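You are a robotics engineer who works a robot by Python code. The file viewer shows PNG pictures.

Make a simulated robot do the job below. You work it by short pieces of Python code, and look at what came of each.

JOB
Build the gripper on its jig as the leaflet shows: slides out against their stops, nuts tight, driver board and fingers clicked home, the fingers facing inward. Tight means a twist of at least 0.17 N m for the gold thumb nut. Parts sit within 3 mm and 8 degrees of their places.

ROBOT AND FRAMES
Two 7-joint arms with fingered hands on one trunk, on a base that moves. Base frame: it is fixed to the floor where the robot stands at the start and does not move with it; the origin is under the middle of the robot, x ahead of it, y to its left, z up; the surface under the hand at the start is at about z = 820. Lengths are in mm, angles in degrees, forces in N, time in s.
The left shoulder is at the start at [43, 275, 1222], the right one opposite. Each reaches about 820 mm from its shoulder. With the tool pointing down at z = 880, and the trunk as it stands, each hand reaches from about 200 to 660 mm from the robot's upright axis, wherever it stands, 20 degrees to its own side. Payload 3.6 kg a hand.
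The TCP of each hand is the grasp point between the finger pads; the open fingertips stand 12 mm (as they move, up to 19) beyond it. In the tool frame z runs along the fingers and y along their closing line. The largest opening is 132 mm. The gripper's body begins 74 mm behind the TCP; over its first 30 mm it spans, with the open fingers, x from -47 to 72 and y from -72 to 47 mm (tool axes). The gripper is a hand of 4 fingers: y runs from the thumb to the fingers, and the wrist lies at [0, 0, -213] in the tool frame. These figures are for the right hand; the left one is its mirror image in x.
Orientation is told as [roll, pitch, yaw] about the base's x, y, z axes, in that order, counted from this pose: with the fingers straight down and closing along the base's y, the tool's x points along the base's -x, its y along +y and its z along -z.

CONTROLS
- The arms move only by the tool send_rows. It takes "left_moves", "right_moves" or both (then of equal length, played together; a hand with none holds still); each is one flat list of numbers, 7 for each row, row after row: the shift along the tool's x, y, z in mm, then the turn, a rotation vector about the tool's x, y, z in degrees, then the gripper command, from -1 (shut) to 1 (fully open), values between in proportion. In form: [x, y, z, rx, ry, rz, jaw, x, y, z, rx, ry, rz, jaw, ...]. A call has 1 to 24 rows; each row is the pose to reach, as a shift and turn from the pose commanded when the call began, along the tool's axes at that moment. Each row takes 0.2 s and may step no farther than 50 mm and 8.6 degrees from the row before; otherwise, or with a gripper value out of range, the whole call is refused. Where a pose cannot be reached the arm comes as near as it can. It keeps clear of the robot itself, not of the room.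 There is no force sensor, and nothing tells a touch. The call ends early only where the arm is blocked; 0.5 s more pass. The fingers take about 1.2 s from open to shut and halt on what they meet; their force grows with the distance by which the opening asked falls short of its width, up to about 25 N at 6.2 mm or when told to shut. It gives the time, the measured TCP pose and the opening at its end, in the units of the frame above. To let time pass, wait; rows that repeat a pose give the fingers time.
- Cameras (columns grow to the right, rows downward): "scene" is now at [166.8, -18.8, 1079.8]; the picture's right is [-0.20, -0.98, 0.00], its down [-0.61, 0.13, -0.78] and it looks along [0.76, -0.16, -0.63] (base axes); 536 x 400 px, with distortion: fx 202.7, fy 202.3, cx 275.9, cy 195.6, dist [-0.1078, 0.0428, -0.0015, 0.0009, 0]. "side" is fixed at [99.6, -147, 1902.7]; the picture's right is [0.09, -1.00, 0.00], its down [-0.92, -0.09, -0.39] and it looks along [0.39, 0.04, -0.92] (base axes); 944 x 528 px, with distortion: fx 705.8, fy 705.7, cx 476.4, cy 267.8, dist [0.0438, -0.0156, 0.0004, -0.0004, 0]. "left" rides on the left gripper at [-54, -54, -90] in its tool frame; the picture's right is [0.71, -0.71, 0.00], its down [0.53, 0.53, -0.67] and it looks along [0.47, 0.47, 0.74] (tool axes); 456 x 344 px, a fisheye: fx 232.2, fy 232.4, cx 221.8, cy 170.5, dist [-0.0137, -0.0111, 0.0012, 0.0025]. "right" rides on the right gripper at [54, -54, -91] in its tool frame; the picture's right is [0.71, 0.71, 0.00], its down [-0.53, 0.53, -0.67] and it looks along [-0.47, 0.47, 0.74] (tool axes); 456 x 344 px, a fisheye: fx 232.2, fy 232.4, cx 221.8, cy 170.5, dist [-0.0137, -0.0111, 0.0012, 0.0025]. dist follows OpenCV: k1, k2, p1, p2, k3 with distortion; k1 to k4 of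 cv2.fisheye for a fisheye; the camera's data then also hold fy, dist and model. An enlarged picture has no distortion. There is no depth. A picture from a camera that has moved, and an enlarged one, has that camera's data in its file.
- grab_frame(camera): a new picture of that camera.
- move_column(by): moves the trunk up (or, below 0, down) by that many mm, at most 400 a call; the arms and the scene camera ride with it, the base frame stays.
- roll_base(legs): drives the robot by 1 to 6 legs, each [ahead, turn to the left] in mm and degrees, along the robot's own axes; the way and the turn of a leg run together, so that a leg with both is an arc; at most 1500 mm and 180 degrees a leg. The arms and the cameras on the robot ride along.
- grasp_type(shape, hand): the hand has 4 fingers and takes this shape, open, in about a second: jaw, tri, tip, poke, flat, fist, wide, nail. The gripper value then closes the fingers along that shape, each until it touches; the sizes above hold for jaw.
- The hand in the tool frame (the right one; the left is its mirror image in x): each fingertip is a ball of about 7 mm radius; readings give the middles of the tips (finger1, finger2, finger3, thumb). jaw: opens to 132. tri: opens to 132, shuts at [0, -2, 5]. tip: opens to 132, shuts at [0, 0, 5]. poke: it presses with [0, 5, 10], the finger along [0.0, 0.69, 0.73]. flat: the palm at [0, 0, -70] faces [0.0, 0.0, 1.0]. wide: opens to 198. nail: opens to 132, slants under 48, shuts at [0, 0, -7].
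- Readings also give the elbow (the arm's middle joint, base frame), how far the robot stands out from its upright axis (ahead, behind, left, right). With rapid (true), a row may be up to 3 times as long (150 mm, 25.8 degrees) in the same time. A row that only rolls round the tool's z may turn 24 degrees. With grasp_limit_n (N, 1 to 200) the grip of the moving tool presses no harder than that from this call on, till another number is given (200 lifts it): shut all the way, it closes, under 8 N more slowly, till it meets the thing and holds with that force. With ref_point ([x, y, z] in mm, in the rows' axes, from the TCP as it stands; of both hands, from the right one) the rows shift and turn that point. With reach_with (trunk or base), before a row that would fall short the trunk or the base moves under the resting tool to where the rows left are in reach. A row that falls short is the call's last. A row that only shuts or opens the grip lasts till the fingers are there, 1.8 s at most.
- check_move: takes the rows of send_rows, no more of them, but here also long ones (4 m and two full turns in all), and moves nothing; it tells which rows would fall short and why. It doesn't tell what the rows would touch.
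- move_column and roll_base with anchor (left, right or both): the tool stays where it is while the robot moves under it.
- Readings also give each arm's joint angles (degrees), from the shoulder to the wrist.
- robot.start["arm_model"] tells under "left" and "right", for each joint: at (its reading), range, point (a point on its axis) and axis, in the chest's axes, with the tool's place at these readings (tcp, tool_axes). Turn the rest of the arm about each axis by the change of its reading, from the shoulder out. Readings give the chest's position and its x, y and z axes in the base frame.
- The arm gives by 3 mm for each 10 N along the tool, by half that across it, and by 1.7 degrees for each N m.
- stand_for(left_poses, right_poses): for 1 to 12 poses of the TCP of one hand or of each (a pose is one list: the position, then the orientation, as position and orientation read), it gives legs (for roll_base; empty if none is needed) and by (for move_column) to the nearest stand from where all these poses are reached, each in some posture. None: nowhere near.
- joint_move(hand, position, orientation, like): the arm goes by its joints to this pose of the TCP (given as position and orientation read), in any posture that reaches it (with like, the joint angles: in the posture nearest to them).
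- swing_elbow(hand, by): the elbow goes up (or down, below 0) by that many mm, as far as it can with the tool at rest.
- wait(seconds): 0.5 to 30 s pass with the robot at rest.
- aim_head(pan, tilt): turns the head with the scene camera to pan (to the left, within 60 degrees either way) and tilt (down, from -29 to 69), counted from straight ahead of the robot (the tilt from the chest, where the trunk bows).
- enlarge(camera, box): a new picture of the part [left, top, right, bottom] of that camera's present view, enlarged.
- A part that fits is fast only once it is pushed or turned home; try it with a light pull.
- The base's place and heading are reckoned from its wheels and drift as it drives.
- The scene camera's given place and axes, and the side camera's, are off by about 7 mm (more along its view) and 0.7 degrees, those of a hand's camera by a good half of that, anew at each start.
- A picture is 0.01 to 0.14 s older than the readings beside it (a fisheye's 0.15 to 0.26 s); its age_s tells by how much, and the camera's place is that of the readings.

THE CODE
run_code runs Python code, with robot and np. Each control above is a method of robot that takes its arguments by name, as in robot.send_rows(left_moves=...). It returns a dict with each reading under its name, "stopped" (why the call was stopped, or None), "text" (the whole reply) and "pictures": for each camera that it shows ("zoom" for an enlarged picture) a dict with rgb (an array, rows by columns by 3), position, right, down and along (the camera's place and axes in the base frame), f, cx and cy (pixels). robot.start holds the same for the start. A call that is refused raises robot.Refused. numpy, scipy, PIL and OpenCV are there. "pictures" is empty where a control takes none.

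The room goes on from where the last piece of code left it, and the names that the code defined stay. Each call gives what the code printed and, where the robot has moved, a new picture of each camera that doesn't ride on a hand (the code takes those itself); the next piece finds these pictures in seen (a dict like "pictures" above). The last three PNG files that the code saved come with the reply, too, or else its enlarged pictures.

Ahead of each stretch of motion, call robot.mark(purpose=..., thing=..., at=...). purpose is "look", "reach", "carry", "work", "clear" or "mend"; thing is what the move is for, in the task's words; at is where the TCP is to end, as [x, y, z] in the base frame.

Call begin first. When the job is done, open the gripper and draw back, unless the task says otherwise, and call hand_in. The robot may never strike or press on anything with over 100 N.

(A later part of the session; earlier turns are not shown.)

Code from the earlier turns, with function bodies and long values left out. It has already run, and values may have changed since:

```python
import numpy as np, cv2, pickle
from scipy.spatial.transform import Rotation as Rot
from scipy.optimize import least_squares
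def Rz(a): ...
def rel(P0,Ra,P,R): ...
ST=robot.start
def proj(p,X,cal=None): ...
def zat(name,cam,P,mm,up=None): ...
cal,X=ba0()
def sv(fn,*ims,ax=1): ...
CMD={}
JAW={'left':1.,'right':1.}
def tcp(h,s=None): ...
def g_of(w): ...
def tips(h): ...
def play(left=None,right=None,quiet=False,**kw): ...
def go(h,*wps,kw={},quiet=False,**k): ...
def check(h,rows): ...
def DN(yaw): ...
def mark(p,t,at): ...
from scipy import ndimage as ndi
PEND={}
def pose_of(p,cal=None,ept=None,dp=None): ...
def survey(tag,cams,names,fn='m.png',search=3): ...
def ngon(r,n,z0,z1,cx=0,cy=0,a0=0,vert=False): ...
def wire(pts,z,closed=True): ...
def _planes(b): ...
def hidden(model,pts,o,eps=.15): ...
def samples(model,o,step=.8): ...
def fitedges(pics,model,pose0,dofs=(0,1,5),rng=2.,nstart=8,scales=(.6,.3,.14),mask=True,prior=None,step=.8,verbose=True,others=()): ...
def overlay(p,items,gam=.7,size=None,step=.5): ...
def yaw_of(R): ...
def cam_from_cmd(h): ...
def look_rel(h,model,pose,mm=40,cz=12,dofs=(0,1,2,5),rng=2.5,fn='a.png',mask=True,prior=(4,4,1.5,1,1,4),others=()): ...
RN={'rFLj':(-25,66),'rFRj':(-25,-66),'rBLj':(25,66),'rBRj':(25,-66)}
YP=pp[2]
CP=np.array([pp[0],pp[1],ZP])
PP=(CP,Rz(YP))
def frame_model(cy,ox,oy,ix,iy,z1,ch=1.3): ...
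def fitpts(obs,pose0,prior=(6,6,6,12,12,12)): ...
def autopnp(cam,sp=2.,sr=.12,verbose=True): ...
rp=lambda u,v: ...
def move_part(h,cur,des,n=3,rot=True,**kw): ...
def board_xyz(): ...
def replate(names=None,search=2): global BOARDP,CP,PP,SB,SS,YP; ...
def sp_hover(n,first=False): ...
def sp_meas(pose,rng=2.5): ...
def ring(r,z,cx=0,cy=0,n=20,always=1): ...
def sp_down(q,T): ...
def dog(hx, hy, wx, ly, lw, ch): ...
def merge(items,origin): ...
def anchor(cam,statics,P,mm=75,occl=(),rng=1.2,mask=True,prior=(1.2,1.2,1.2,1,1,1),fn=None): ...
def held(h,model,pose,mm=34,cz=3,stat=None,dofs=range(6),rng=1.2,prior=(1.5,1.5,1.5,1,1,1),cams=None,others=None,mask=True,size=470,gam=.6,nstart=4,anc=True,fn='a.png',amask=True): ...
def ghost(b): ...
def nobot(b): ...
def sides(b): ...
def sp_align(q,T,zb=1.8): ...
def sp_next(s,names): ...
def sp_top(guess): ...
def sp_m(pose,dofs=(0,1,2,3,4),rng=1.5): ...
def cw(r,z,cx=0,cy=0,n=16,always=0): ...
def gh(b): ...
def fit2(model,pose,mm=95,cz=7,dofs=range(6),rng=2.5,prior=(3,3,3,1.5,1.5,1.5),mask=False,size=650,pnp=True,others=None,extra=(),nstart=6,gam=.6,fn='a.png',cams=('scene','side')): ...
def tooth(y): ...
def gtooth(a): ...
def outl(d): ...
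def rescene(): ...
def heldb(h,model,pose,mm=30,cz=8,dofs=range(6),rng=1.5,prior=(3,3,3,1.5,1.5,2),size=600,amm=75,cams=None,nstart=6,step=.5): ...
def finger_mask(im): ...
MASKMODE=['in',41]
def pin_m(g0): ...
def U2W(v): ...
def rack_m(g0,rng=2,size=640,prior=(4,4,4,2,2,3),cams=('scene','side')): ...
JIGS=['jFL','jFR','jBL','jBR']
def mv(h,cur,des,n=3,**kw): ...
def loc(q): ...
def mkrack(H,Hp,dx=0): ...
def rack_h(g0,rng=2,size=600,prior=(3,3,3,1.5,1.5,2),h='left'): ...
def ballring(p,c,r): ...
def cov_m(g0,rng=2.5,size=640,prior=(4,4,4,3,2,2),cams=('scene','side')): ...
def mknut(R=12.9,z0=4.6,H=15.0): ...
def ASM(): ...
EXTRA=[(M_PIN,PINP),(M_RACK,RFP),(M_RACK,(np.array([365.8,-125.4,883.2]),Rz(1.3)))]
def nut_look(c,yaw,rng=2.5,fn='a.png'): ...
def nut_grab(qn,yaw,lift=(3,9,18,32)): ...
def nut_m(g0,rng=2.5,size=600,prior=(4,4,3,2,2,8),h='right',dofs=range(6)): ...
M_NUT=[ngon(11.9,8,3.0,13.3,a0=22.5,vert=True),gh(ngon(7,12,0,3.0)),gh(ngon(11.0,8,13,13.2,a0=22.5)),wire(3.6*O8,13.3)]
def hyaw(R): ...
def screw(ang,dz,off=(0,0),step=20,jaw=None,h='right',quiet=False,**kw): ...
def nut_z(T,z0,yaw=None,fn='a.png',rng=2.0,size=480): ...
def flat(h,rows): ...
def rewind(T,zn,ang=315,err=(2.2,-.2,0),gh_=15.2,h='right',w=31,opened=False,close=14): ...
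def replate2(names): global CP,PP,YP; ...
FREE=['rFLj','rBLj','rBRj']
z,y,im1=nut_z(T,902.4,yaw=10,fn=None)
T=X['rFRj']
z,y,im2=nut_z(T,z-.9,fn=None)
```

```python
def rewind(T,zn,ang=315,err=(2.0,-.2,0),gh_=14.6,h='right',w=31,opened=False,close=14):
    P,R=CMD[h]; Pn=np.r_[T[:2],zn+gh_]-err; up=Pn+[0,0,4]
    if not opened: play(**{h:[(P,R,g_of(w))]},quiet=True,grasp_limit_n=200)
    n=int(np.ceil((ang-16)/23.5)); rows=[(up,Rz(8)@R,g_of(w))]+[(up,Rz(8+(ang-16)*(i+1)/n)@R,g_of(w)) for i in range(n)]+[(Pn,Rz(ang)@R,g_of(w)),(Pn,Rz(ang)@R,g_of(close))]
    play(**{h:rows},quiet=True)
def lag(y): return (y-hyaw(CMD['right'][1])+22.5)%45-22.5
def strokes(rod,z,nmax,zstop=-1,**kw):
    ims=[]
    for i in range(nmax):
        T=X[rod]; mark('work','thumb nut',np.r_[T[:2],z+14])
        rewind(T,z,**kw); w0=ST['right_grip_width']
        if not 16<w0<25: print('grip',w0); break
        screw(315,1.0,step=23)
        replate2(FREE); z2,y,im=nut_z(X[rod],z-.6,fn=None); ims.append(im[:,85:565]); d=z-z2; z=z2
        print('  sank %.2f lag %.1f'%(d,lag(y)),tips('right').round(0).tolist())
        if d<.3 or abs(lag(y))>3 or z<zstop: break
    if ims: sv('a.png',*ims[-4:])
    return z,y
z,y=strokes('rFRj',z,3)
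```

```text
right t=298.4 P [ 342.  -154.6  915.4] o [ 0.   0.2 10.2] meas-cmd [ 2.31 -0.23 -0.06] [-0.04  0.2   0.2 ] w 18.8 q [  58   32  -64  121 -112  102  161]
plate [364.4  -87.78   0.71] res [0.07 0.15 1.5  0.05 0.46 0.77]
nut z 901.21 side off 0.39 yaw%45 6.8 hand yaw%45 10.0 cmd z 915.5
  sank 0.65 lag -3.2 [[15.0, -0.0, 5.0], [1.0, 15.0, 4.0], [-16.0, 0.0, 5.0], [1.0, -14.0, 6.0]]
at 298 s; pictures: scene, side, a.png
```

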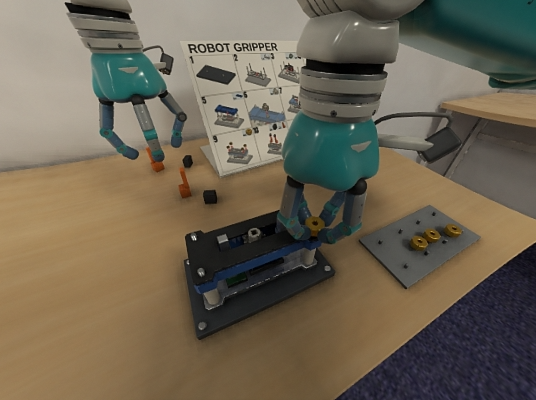

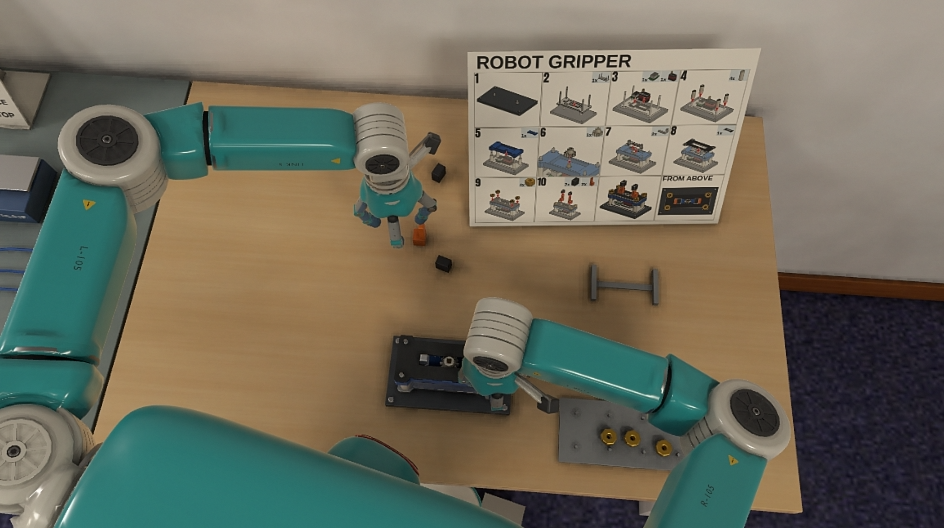

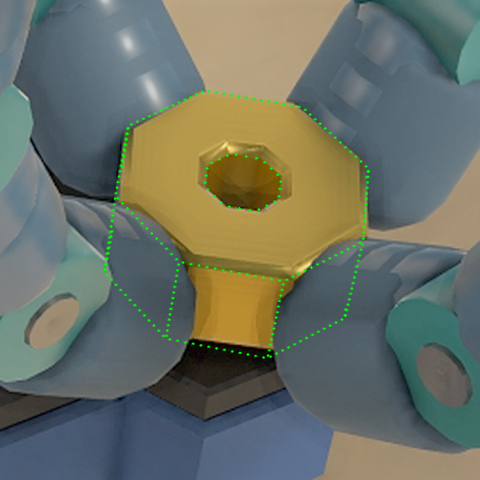

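```python
T=X['rFRj']; mark('work','thumb nut',np.r_[T[:2],z+14])
rewind(T,z,ang=90+lag(y),close=0); print(tips('right'),ST['right_grip_width'])
def yerr(h='right'):
    return Rot.from_matrix(tcp(h)[1]@CMD[h][1].T).as_rotvec(degrees=True)[2]
print('start',yerr(),ST['right_joint angles'][6]); ims=[]
for i in range(3):
    P,R=CMD['right']; play(right=[(P,Rz(-5)@R,-1),(P,Rz(-10)@R,-1)],quiet=True)
    print(i,'yaw err %.2f'%yerr(),'w',ST['right_grip_width'],tips('right').round(1).tolist())
    z2,y,im=nut_z(T,z,yaw=y,fn=None); ims.append(im[:,85:565])
sv('a.png',*ims)
```

```text
[[ 16.   -0.3   4.7]
 [ -0.6  12.4   5.6]
 [-14.7   0.4   5.2]
 [  0.  -17.2   4.5]] 20.6
start 0.11850916161348299 77.8
0 yaw err -0.08 w 20.6 [[14.8, 0.0, 5.4], [0.0, 12.1, 4.3], [-14.2, 0.2, 5.2], [0.5, -16.6, 4.2]]
nut z 901.60 side off 0.53 yaw%45 2.2 hand yaw%45 41.8 cmd z 915.8
1 yaw err -0.08 w 20.6 [[14.8, 0.0, 5.4], [0.0, 12.1, 4.3], [-14.2, 0.2, 5.2], [0.5, -16.6, 4.2]]
nut z 903.10 side off 0.92 yaw%45 37.2 hand yaw%45 31.8 cmd z 915.8
2 yaw err -0.08 w 20.6 [[14.8, 0.0, 5.4], [0.0, 12.1, 4.3], [-15.6, -0.5, 5.2], [0.5, -16.6, 4.2]]
nut z 902.67 side off 0.23 yaw%45 26.9 hand yaw%45 21.8 cmd z 915.8
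at 305 s; pictures: scene, side, a.png
```

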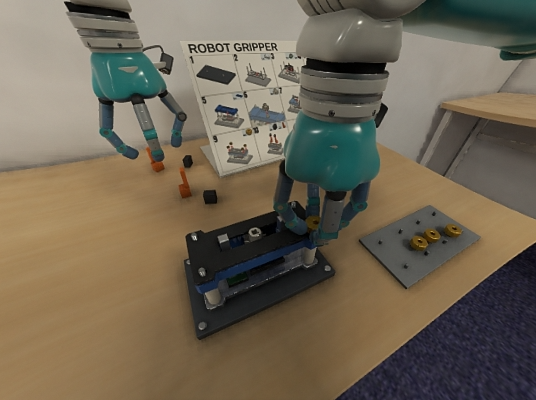

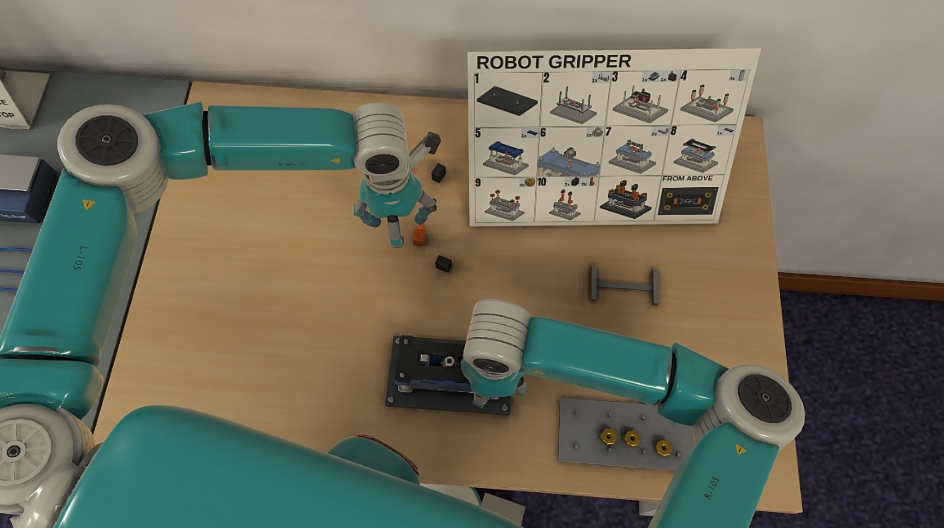

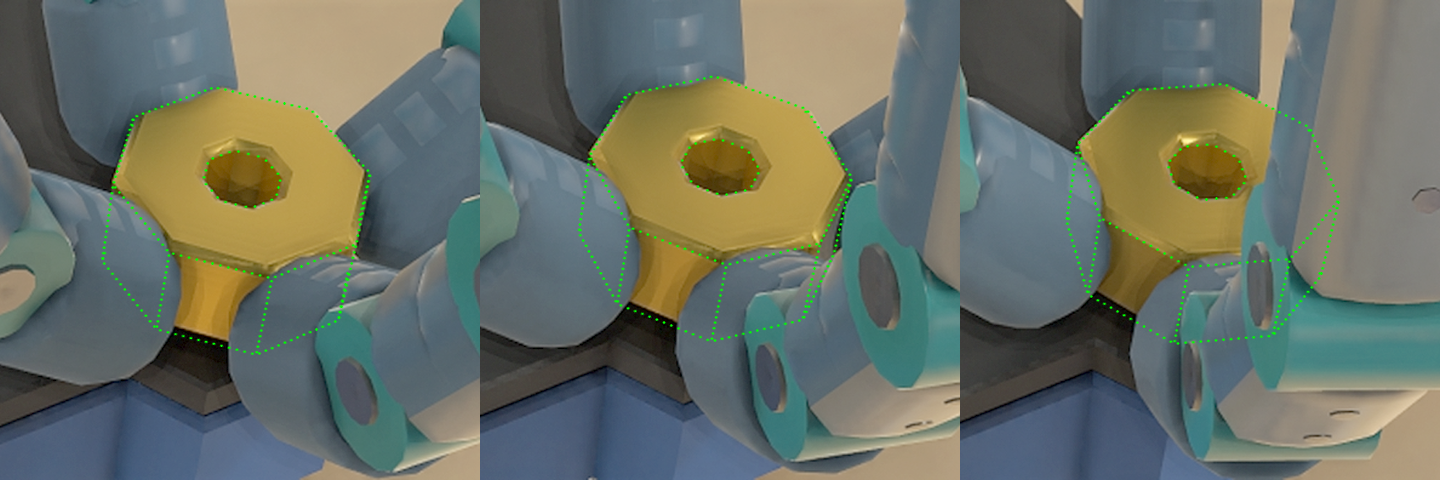

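```python
TN={n:np.r_[(np.array([364.85,-88.1,0])+Rz(1.35)@np.r_[v[0],v[1],0])[:2],905.95] for n,v in RN.items()}
def rewind(T,zn,ang=315,err=(1.8,-.2,0),gh_=14.6,h='right',w=31,opened=False,close=13):
    P,R=CMD[h]; Pn=np.r_[T[:2],zn+gh_]-err; up=Pn+[0,0,4]
    if not opened: play(**{h:[(P,R,g_of(w))]},quiet=True,grasp_limit_n=200)
    n=int(np.ceil((ang-16)/23.5)); rows=[(up,Rz(8)@R,g_of(w))]+[(up,Rz(8+(ang-16)*(i+1)/n)@R,g_of(w)) for i in range(n)]+[(Pn,Rz(ang)@R,g_of(w))]
    play(**{h:rows},quiet=True); play(**{h:[(*CMD[h],g_of(close))]},quiet=True)
def strokes(rod,z,nmax,zstop=-1,y=None,**kw):
    ims=[]
    for i in range(nmax):
        T=TN[rod]; mark('work','thumb nut',np.r_[T[:2],z+14])
        a=315+(lag(y) if y is not None else 0); yend=hyaw(CMD['right'][1])%360
        rewind(T,z,ang=a,**kw); w0=ST['right_grip_width']; t0=tips('right')
        if not 16<w0<25: print('grip',w0); break
        screw(a+yend-YEND,1.0,step=23,quiet=True)
        replate2(FREE); z2,y,im=nut_z(X[rod],z-.6,fn=None); ims.append(im[:,85:565]); d=z-z2; z=z2; t1=tips('right')
        print('  t %.0f sank %.2f lag %.1f yerr %.2f w %.1f %.1f'%(ST['t'],d,lag(y),yerr(),w0,ST['right_grip_width']),'off',[(round((t[0,0]+t[2,0])/2,1),round((t[1,1]+t[3,1])/2,1)) for t in (t0,t1)])
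        if abs(lag(y))>4 or yerr()>.4 or z<zstop: break
    if ims: sv('a.png',*ims[-4:])
    return z,y
YEND=10
screw(hyaw(CMD['right'][1])%360-10,.1,step=23)
replate2(FREE); z,y,im=nut_z(X['rFRj'],901.2,fn=None)
z,y=strokes('rFRj',z,2,y=y)
```

```text
right t=306.0 P [ 340.4 -152.8  915.2] o [ 0.  -0.1  9.7] meas-cmd [ 2.17  1.09 -0.51] [ 0.02 -0.1  -0.3 ] w 20.7 q [  58   32  -64  121 -112  102  161]
plate [364.35 -88.54   1.31] res [0.12 0.12 2.31 0.1  0.3  0.98]
nut z 900.57 side off 0.06 yaw%45 15.8 hand yaw%45 10.0 cmd z 915.7
plate [365.15 -88.05   0.68] res [0.24 0.11 1.58 0.14 0.06 0.32]
nut z 900.66 side off 0.11 yaw%45 26.2 hand yaw%45 10.0 cmd z 914.2
  t 317 sank -0.09 lag 16.2 yerr 0.30 w 21.7 20.6 off [(np.float64(-0.4), np.float64(-0.6)), (np.float64(-0.6), np.float64(-0.5))]
at 317 s; pictures: scene, side, a.png
```

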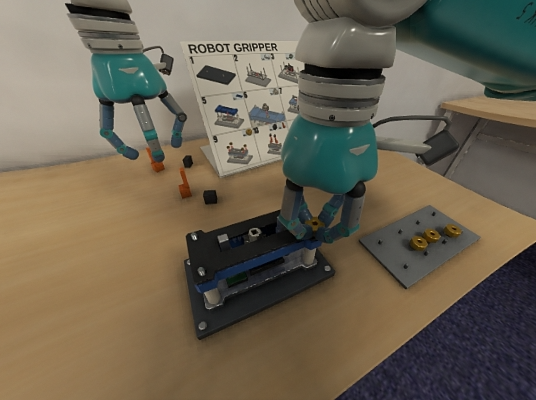

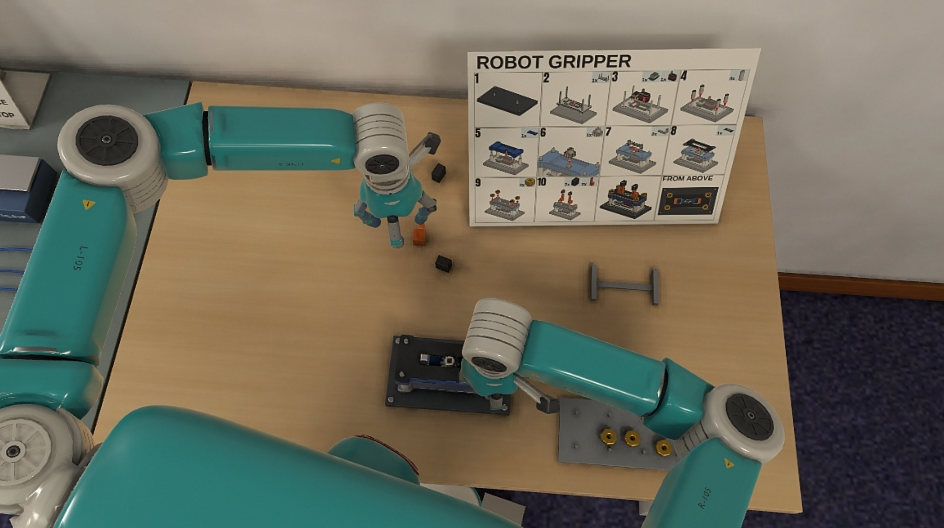

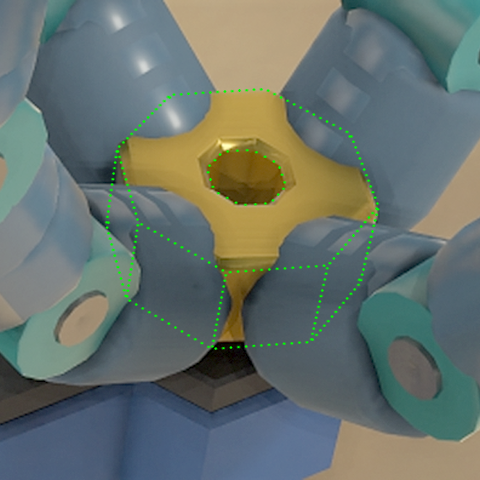

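```python
print(tips('right'))
T=TN['rFRj']; mark('work','thumb nut',np.r_[T[:2],z+13])
rewind(T,z,ang=45+lag(y),close=0,gh_=13.3); print(tips('right'),ST['right_grip_width'])
print('start',yerr(),ST['right_joint angles'][6]); ims=[]; LOGT=[]
for i in range(6):
    P,R=CMD['right']; play(right=[(P,Rz(-8)@R,-1)],quiet=True)
    print(i,'yaw err %.2f'%yerr(),'q7',ST['right_joint angles'][6],'w',ST['right_grip_width'],tips('right').round(1).tolist())
    z2,y,im=nut_z(X['rFRj'],z,yaw=y,fn=None,rng=1,size=330); ims.append(im[:,58:388])
sv('a.png',*ims)
```

```text
[[ 10.5   0.3   3.1]
 [  0.7  11.    2. ]
 [-11.7  -0.3   2.5]
 [  0.1 -11.9   2.4]]
[[ 15.2   0.5   5.2]
 [  0.4  15.3   5.2]
 [-14.7   0.4   4.7]
 [ -0.4 -14.2   4.3]] 18.3
start -0.0708085918352975 101.5
0 yaw err 0.13 q7 108.8 w 18.3 [[15.2, 0.5, 5.2], [0.4, 15.3, 5.2], [-12.9, -0.1, 3.3], [0.1, -13.5, 4.2]]
nut z 899.39 side off 0.04 yaw%45 22.8 hand yaw%45 18.2 cmd z 914.0
1 yaw err 0.43 q7 116.3 w 18.4 [[12.3, 0.2, 3.8], [0.1, 13.4, 4.2], [-12.6, 0.3, 3.0], [0.1, -11.4, 3.6]]
nut z 898.27 side off 2.64 yaw%45 15.7 hand yaw%45 10.2 cmd z 914.0
2 yaw err 0.63 q7 123.8 w 18.4 [[12.3, 0.2, 3.8], [0.1, 13.4, 4.2], [-12.6, 0.3, 3.0], [0.1, -11.4, 3.6]]
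nut z 897.18 side off 0.89 yaw%45 13.4 hand yaw%45 2.2 cmd z 914.0
3 yaw err 0.33 q7 131.7 w 18.4 [[12.3, 0.2, 3.8], [0.1, 13.4, 4.2], [-12.6, 0.3, 3.0], [0.1, -11.4, 3.6]]
nut z 903.06 side off 0.44 yaw%45 18.5 hand yaw%45 39.2 cmd z 914.0
4 yaw err 0.63 q7 139.1 w 18.1 [[13.4, 0.6, 3.6], [0.1, 13.4, 4.2], [-12.6, 0.3, 3.0], [0.1, -11.4, 3.6]]
nut z 899.99 side off 0.13 yaw%45 18.3 hand yaw%45 31.2 cmd z 914.0
5 yaw err 0.63 q7 147.2 w 17.9 [[13.4, 0.6, 3.6], [0.1, 13.4, 4.2], [-12.6, 0.3, 3.0], [0.1, -11.4, 3.6]]
nut z 899.74 side off 0.18 yaw%45 22.2 hand yaw%45 23.2 cmd z 914.0
at 325 s; pictures: scene, side, a.png
```

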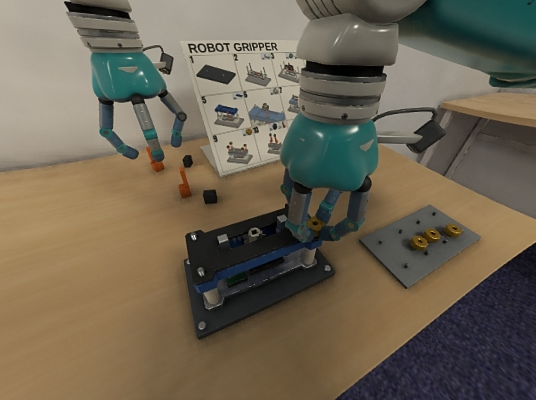

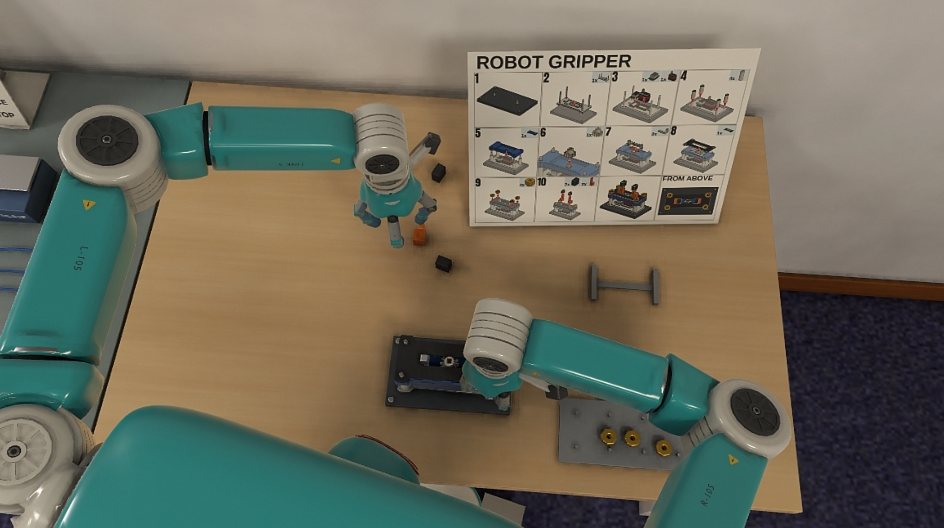

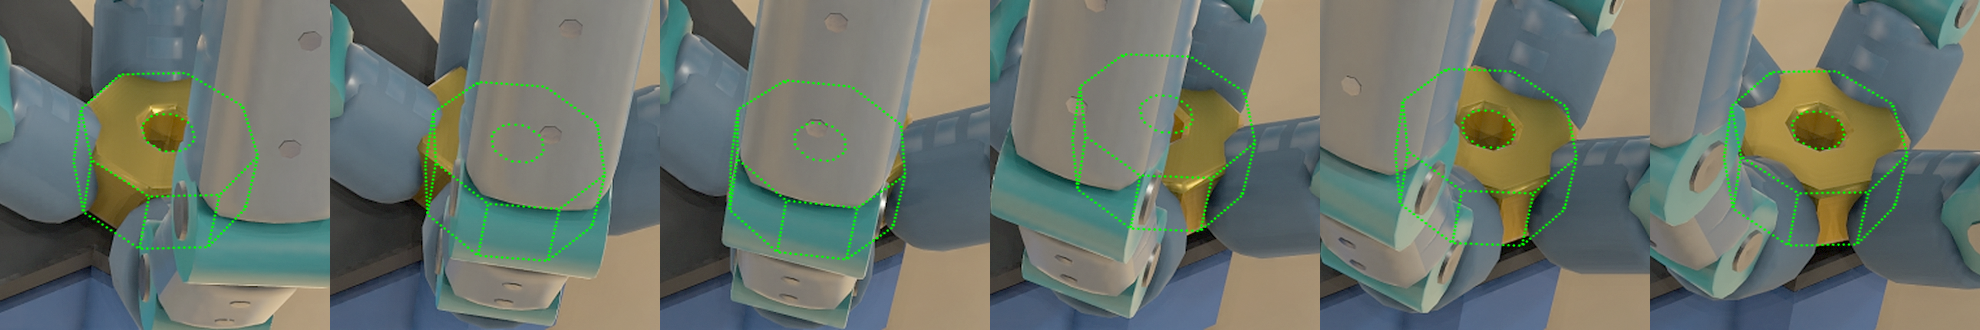

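```python
NUTS={'rFRj':(np.r_[TN['rFRj'][:2],900.2],Rz(21))}
MASKMODE[:]=['all',0]; NP={}; ims=[]
for n in ('n2','n3','n4'):
    a=zat('t1','scene',X[n]-[0,0,5],32); b=zat('t2','side',X[n]-[0,0,5],45); best=None
    Q=[fitedges([a,b],M_NUT,(X[n]-[0,0,14],Rz(y)),dofs=(0,1,2,5),rng=1.6,prior=(3,3,2,1,1,30),step=.6,nstart=4) for y in (0,22)]
    NP[n]=Q; ims.append(np.concatenate([overlay(a,[(M_NUT,q)],size=260) for q in Q],0))
sv('a.png',*ims)
```

```text
edgefit [ 292.9  -332.36  826.74] rpy [0.   0.   7.41] moved [-0.19 -0.14  0.86  0.    0.    7.41] [np.float64(3.06), np.float64(3.37)] [301, 316]
edgefit [ 292.91 -332.36  826.73] rpy [0.   0.   7.52] moved [ -0.18  -0.14   0.85   0.     0.   -14.48] [np.float64(2.75), np.float64(3.33)] [302, 305]
edgefit [ 294.06 -367.03  826.55] rpy [ 0.    0.   15.32] moved [-0.07 -0.02  0.69  0.    0.   15.32] [np.float64(2.72), np.float64(3.03)] [300, 314]
edgefit [ 294.12 -367.04  826.54] rpy [ 0.    0.   15.98] moved [-0.01 -0.03  0.68  0.    0.   -6.02] [np.float64(3.1), np.float64(3.35)] [301, 305]
edgefit [ 285.01 -412.95  826.65] rpy [ 0.   0.  13.3] moved [-0.02 -0.02  0.79  0.    0.   13.3 ] [np.float64(2.67), np.float64(3.06)] [300, 305]
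edgefit [ 285.05 -412.96  826.6 ] rpy [ 0.    0.   13.82] moved [ 0.01 -0.02  0.74  0.    0.   -8.18] [np.float64(2.93), np.float64(3.26)] [300, 304]
at 325 s; pictures: a.png
```

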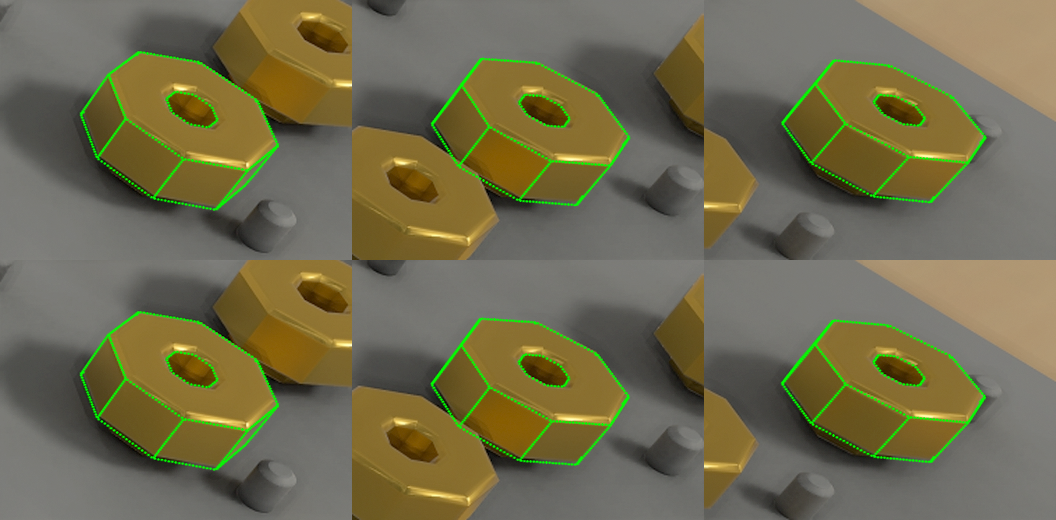

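```python
def nut_fetch(n,rod,Y0):
    global T
    P,R=CMD['right']; c=NP[n][0][0]; yn=yaw_of(NP[n][0][1]); yh=yn+135
    mark('clear','thumb nut',P+[0,0,30])
    play(right=[(P,R,g_of(30))],quiet=True,grasp_limit_n=200)
    mark('reach','thumb nut',c+[0,0,15]); y0=hyaw(R)%360
    go('right',(P+[0,0,32],DN(y0+8),g_of(32)),([c[0]+8,c[1]+35,935],DN(yh-12)),(c+[-1.5,0,38],DN(yh),g_of(34)),v=45,w=8.3,blend=22,quiet=True)
    q,im=nut_look(c+[-1.5,0,0],yn,fn=None); yh=yaw_of(q[1])+135; c=q[0]
    go('right',(c+[0,0,14.8],DN(yh),g_of(32)),n=3,quiet=True)
    play(right=[(*CMD['right'],g_of(14))]*2,quiet=True); print(tips('right').round(1).tolist(),ST['right_grip_width'])
    if not 16<ST['right_grip_width']<24: print('bad grip'); sv('a.png',im); return None
    T=X[rod]; mark('carry','thumb nut',T+[0,0,10]); P,R=CMD['right']
    play(right=[(P+[0,0,z],R,JAW['right']) for z in (3,9,18,32)],quiet=True)
    q2,im2=look_rel('right',M_NUT,(c+[0,0,32],q[1]),mm=30,cz=9,dofs=range(6),rng=1.5,prior=(2,2,1,2,2,5),fn=None); off=q2[0]-CMD['right'][0]; print('in hand',off,ST['right_grip_width']); sv('c.png',im,im2)
    if np.linalg.norm(off-[0,0,-14])>5 or ST['right_grip_width']<16: print('lost?'); return None
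    Rn=DN(Y0); off=Rz(Y0-yh)@off*[.6,.6,0]+[0,0,-13.8]; Pn=T+[0,0,7]-off-[2,0,0]; P=CMD['right'][0]
    go('right',([P[0]+10,P[1]+35,935],DN(yh+(Y0-yh)*.25)),([Pn[0]-2,Pn[1]-10,946],Rn),(Pn,Rn),v=38,blend=25)
    return nut_m((tcp('right')[0]+off,Rz(yaw_of(q2[1])+Y0-yh)),rng=2.5,dofs=(0,1,2,5))
EXTRA=EXTRA[:3]+[(M_NUT,NUTS['rFRj'])]
qn=nut_fetch('n2','rBLj',234)
P,R=CMD['right']; print(ST['right joints allow a turn about the tool\'s z of'])
```

```text
edgefit [ 290.18 -331.91  825.69] rpy [0.   0.   7.86] moved [-1.23  0.45 -1.04  0.    0.    0.45] [np.float64(3.27)] [189]
[[14.9, 0.9, 3.6], [-0.1, 13.9, 4.0], [-13.8, 0.1, 2.6], [0.1, -14.4, 3.8]] 21.4
edgefit [ 291.31 -330.82  860.71] rpy [0.87 0.83 7.25] moved [ 1.14  1.09  3.02  0.75  0.94 -0.62] [np.float64(4.15)] [116]
in hand [  1.14   1.09 -11.78] 21.5
right t=337.2 P [389.6 -23.9 927.5] o [   0.1    0.2 -125.9] meas-cmd [ 1.56 -1.47  0.75] [ 0.1 -0.2  0.1] w 21.5 q [  82   13  -79   96 -101   85  -58]
pnp scene dp [ 0.17 -0.12  0.44  0.03  0.04  0.01] +- [0.2  0.21 0.2 ] used {'jFL': 0.9, 'jFR': 1.4, 'jBL': 1.8, 'jBR': 1.4, 'rFLj': 2.9, 'rBRj': 0.9}
pnp right dp [-2.95  0.26  0.93  0.07 -0.06 -0.04] +- [0.3  0.24 0.31] used {'jFL': 0.9, 'jFR': 2.4, 'jBL': 0.4, 'jBR': 2.0, 'rBRj': 1.5}
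   true tcp [389.69 -23.19 927.86] -cmd [ 1.66 -0.77  1.11]
anchor right shift [ 0.32 -0.56  0.93] ('true-cmd', array([ 1.97, -1.32,  2.04]))
edgefit [389.46 -22.84 915.2 ] rpy [  0.     0.   100.45] moved [0.53 0.39 1.5  0.   0.   2.07] [np.float64(4.78), np.float64(1.5)] [172, 167]
offset [ 0.1  -1.08  9.25]
[240.0, -110.0]
at 337 s; pictures: scene, side, c.png, b.png, a.png
```

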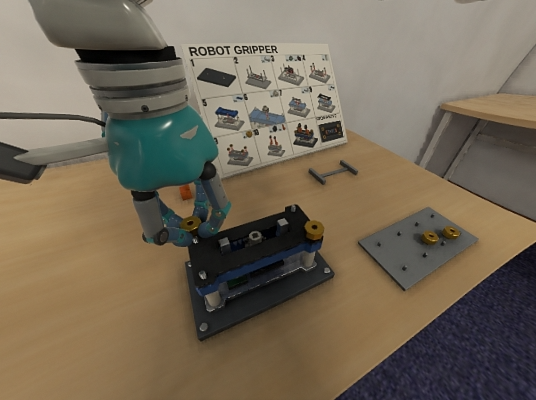

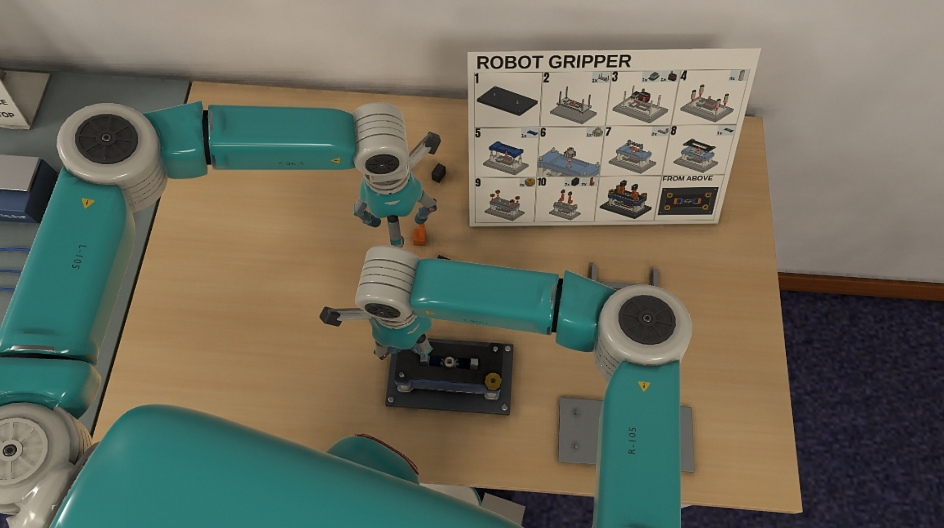

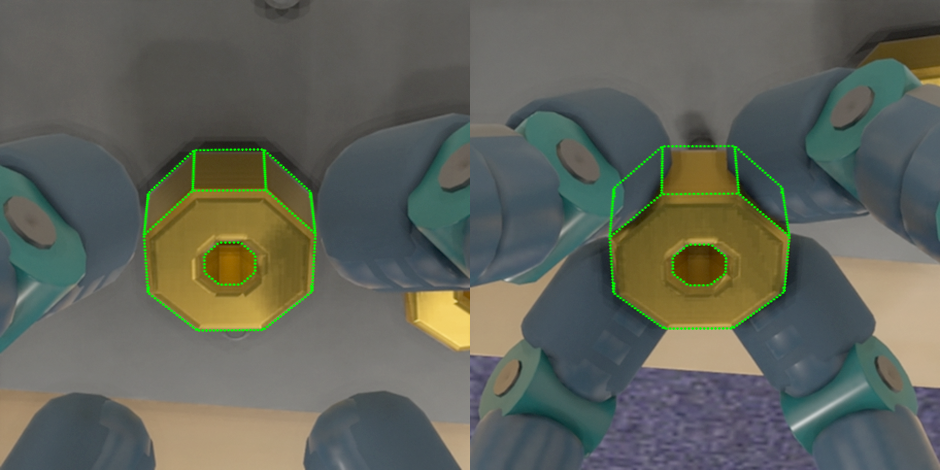

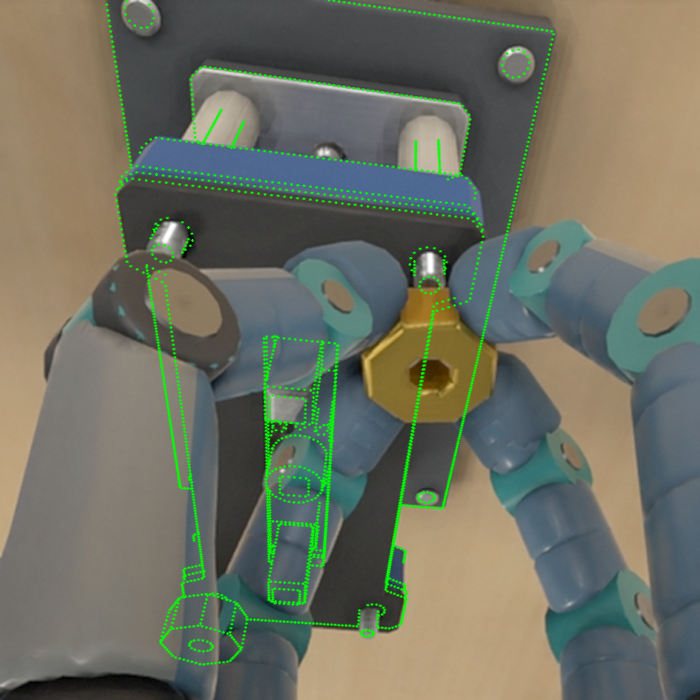

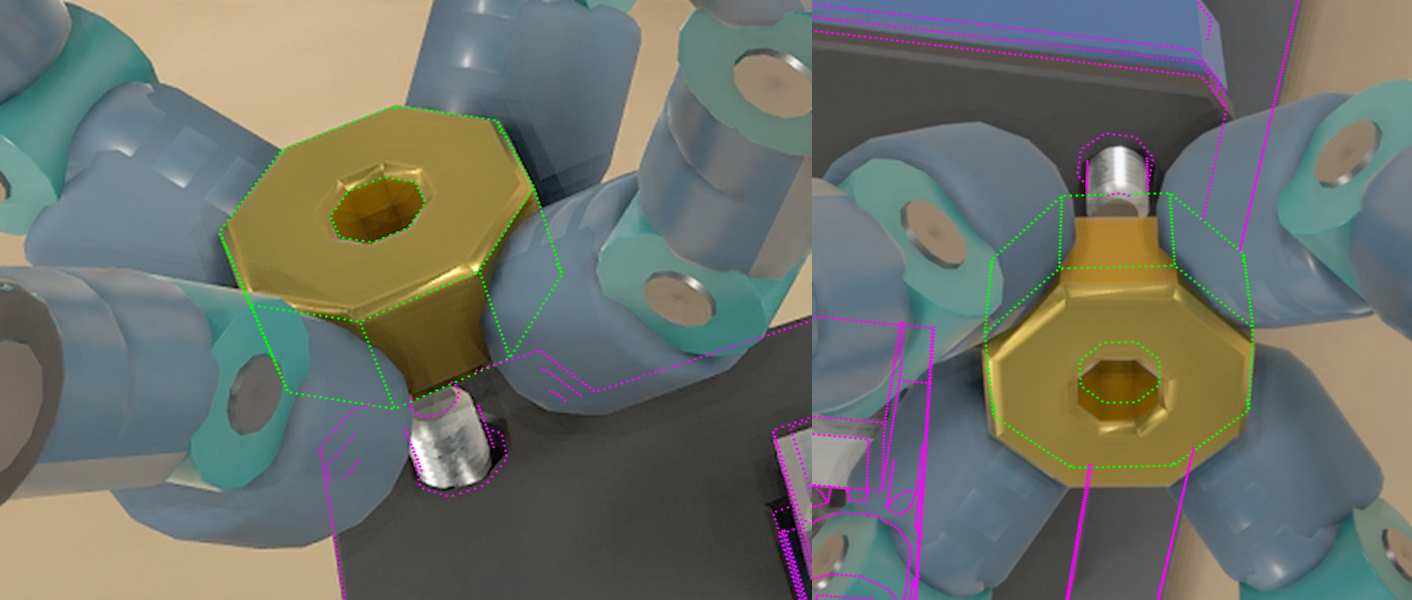

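```python
FREE=['rFLj','rBRj','rBLj']; replate2(FREE); T=X['rBLj']
def nut_scene(T,z0,yaw):
    survey('s',['scene'],JIGS,search=1.5,fn=None); autopnp('scene',verbose=False)
    p=zat('k_scene','scene',np.r_[T[:2],z0+6],30); o,_=pose_of(p)
    q=fitedges([p],M_NUT,(np.r_[T[:2],z0],Rz(yaw)),dofs=(0,1,2,5),rng=2,prior=(2,2,2,1,1,30),others=ASM(),step=.5,nstart=6,verbose=False)
    d=(T-o)[:2]; d/=np.linalg.norm(d); n=np.array([-d[1],d[0]]); s=(q[0]-T)[:2]@n; print('side offset',s,'along',n); return s*np.r_[n,0]
s=nut_scene(T,915,100); P,R=CMD['right']; e=-.8*s; dz=915.2-902.6; mark('carry','thumb nut',P-[0,0,dz])
play(right=[(P+e-[0,0,z],R,JAW['right']) for z in (3,dz-6,dz-4,dz-2,dz)]); print(tips('right').round(1).tolist())
FREE=['rFLj','rBRj']; replate2(FREE); T=X['rBLj']; z,y,im=nut_z(T,903.8,yaw=100)
```

```text
plate [364.53 -87.8    0.86] res [0.09 0.15 0.35 0.04 0.09 2.59]
side offset -1.4920387008305824 along [-0.13  0.99]
right t=338.3 P [388.8 -21.2 914.5] o [   0.1    0.3 -125.9] meas-cmd [0.92 0.04 0.35] [ 0.18 -0.26  0.1 ] w 22.1 q [  81   12  -80   95 -102   84  -59]
[[13.6, -0.1, 3.8], [-0.1, 13.9, 4.0], [-14.3, -0.1, 4.6], [0.1, -14.4, 3.8]]
plate [364.49 -87.51   1.  ] res [0.04 0.05 0.03 0.04]
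nut z 904.12 side off 0.05 yaw%45 9.3 hand yaw%45 9.0 cmd z 914.1
at 338 s; pictures: scene, side, a.png
```

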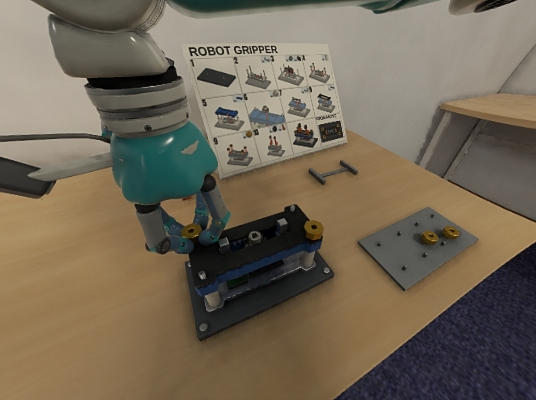

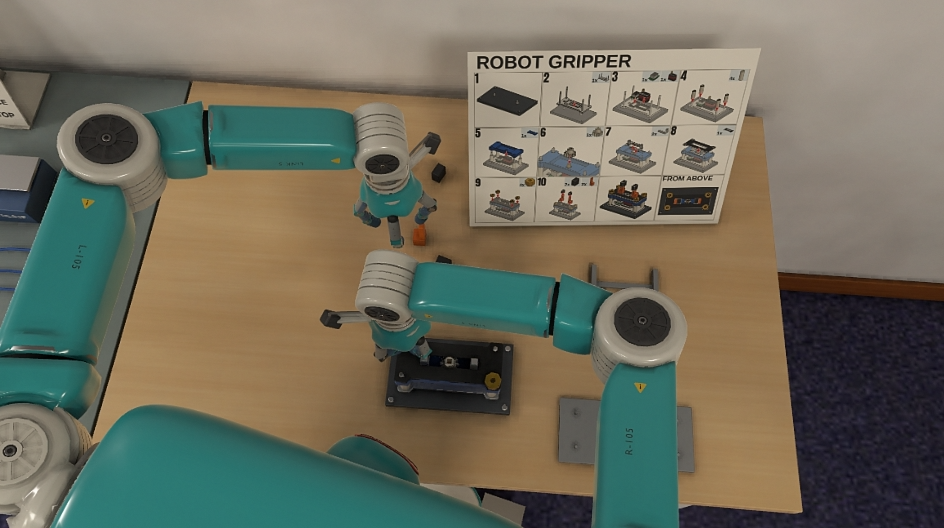

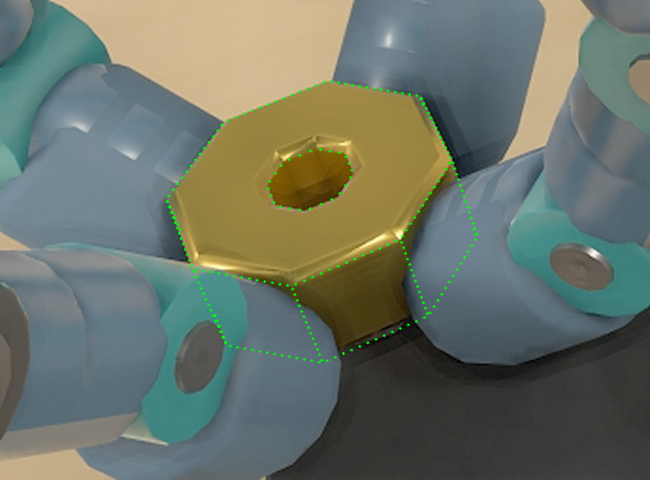

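```python
def escore(p,model,q):
    o,_=pose_of(p); pts,tg=samples(model,q[1].T@(o-q[0]),.5); W=pts@q[1].T+q[0]; uv=proj(p,W); d=proj(p,W+.1*tg@q[1].T)-uv; d/=np.linalg.norm(d,axis=1)[:,None]+1e-9
    ok=~finger_mask(p['rgb'])[uv[:,1].astype(int).clip(0,p['rgb'].shape[0]-1),uv[:,0].astype(int).clip(0,p['rgb'].shape[1]-1)]
    g=cv2.GaussianBlur(p['rgb'].astype(np.float32),(0,0),2); gx,gy=cv2.Sobel(g,cv2.CV_32F,1,0),cv2.Sobel(g,cv2.CV_32F,0,1)
    a=np.stack([ndi.map_coordinates(gx[...,c],[uv[:,1],uv[:,0]],order=1) for c in range(3)],1); b=np.stack([ndi.map_coordinates(gy[...,c],[uv[:,1],uv[:,0]],order=1) for c in range(3)],1)
    v=np.sqrt(np.maximum(np.linalg.norm(-a*d[:,1:]+b*d[:,:1],axis=1)-np.linalg.norm(a*d[:,:1]+b*d[:,1:],axis=1),0)); return v[ok].mean()
def nut_lag(dz=-13.5):
    MASKMODE[:]=['all',0]; cam_from_cmd('right'); P,R=CMD['right']; c=P+[0,0,dz]; p=zat('rel_right','right',c+[0,0,9],24); yh=hyaw(R)
    Q=[fitedges([p],M_NUT,(c,Rz(yh+a)),dofs=(0,1,2,5),rng=2.2,prior=(3,3,3,1,1,30),step=.5,nstart=4,verbose=False) for a in (0,15,-15)]
    q=max(Q,key=lambda q:escore(p,M_NUT,q)); l=(yaw_of(q[1])-yh+22.5)%45-22.5
    return l,q[0]-P,overlay(p,[(M_NUT,q)],size=380,step=.7)
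def strokes(rod,z,nmax,l=0,err=(1.5,-.2,0),close=12):
    ims=[]
    for i in range(nmax):
        T=TN[rod]; mark('work','thumb nut',np.r_[T[:2],z+14]); a=315+l; y0=hyaw(CMD['right'][1])%360
        if y0+a>YMAX: a-=45
        rewind(T,z,ang=a,err=err,close=close,gh_=13.6); w0=ST['right_grip_width']; t0=tips('right')
        if not 16<w0<25: print('grip',w0); break
        r=screw(a+y0-YEND,.9,step=23,quiet=True); z-=.75; t1=tips('right'); l,off,im=nut_lag(); ims.append(im)
        print('  t %.0f lag %.1f yerr %.2f w %.1f %.1f'%(ST['t'],l,yerr(),w0,ST['right_grip_width']),'off',[(float(round((t[0,0]+t[2,0])/2,1)),float(round((t[1,1]+t[3,1])/2,1))) for t in (t0,t1)],off.round(1))
        if abs(l)>7 or yerr()>.45 or r.get('stopped'): break
    if ims: sv('a.png',*ims[-4:])
    return z,l
P,R=CMD['right']; YEND=9; YMAX=342
check('right',[(P,DN(y),JAW['right']) for y in np.linspace(234,9,12)]); check('right',[(P,DN(y),JAW['right']) for y in np.linspace(234,335,8)])
mark('work','thumb nut',P-[0,0,1])
screw(225,1.0,step=23); l,off,im=nut_lag(); print(l,off); sv('c.png',im)
if abs(l)<7: z,l=strokes('rBLj',903.4,3,l=l)
```

```text
right 12 rows: every row is in reach
right 8 rows: every row is in reach
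right t=340.9 P [388.3 -20.1 914.5] o [ 0.2 -0.2  9.3] meas-cmd [0.42 1.14 1.35] [ 0.23 -0.17  0.3 ] w 22.2 q [  63    6  -63   95 -119  104  159]
0.39956321123916894 [ -0.3   -0.46 -10.37]
  t 350 lag 0.1 yerr 0.00 w 18.8 19.5 off [(-0.3, 0.3), (-0.3, 0.3)] [  1.2  -0.6 -13.2]
  t 360 lag 0.8 yerr -0.30 w 19.4 19.3 off [(0.2, 0.5), (0.2, 0.5)] [  1.   -1.1 -12.9]
  t 369 lag 0.4 yerr -0.10 w 20.4 20.4 off [(-0.2, -0.2), (-0.2, -0.2)] [  0.5  -0.4 -12.7]
at 369 s; pictures: scene, side, c.png, a.png
```

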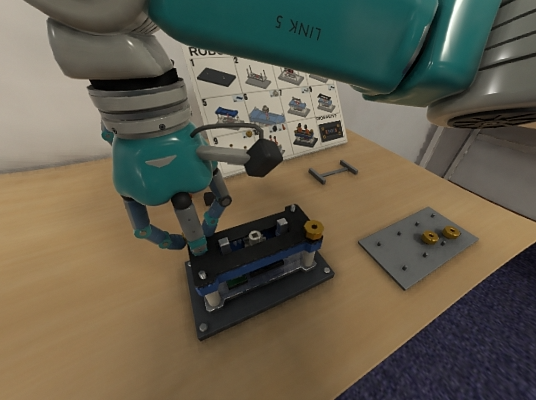

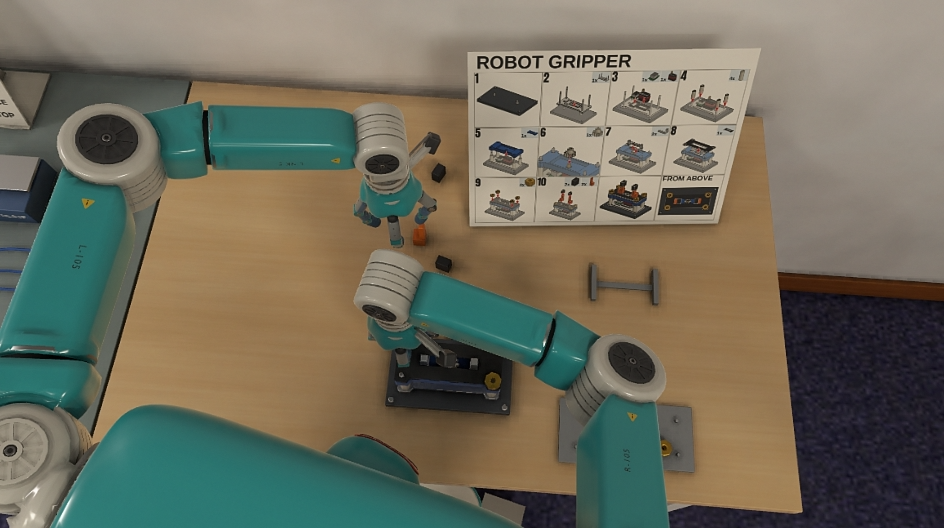

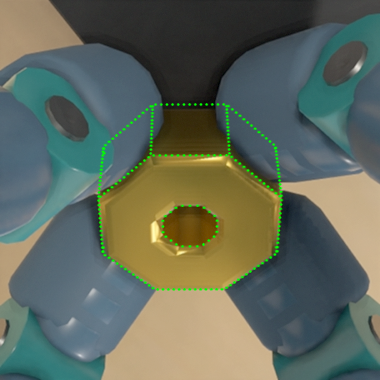

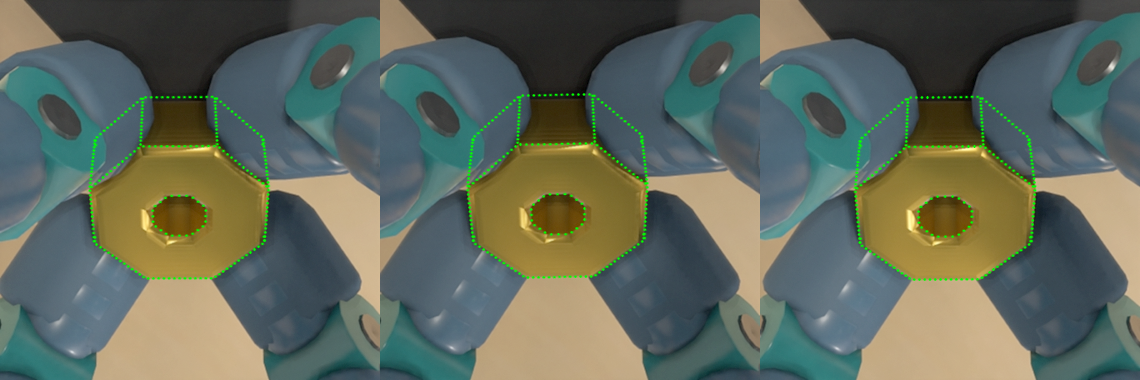

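```python
import inspect
T=TN['rBLj']; mark('work','thumb nut',np.r_[T[:2],z+13])
rewind(T,z,ang=315+l,err=(1.5,-.2,0),close=0,gh_=13.3)
print(ST['right_grip_width'],tips('right').round(1).tolist(),hyaw(CMD['right'][1])%360, yerr())
ims=[]
for a in (120,70):
    r=screw(a,a/400,step=22,jaw=-1,quiet=True); l,off,im=nut_lag(); ims.append(im)
    print('lag %.1f yerr %.2f w %.1f'%(l,yerr(),ST['right_grip_width']),off.round(1),tips('right').round(1).tolist(),r.get('stopped'))
    if abs(l)>5 or yerr()>.45: break
sv('a.png',*ims)
```

```text
17.6 [[14.7, -0.2, 4.4], [-0.3, 13.4, 4.9], [-14.3, -0.5, 4.1], [-0.4, -14.4, 6.0]] 324.39267824209276 -0.2926779449094961
lag 0.3 yerr -0.19 w 17.6 [ -0.6   0.8 -13.6] [[14.7, -0.2, 4.4], [-0.3, 13.4, 4.9], [-14.3, -0.5, 4.1], [-0.4, -14.4, 6.0]] None
lag 2.5 yerr -0.09 w 17.6 [ -1.1   0.6 -15.5] [[14.7, -0.2, 4.4], [-0.3, 13.4, 4.9], [-14.3, -0.5, 4.1], [-0.4, -14.4, 6.0]] None
at 379 s; pictures: scene, side, a.png
```

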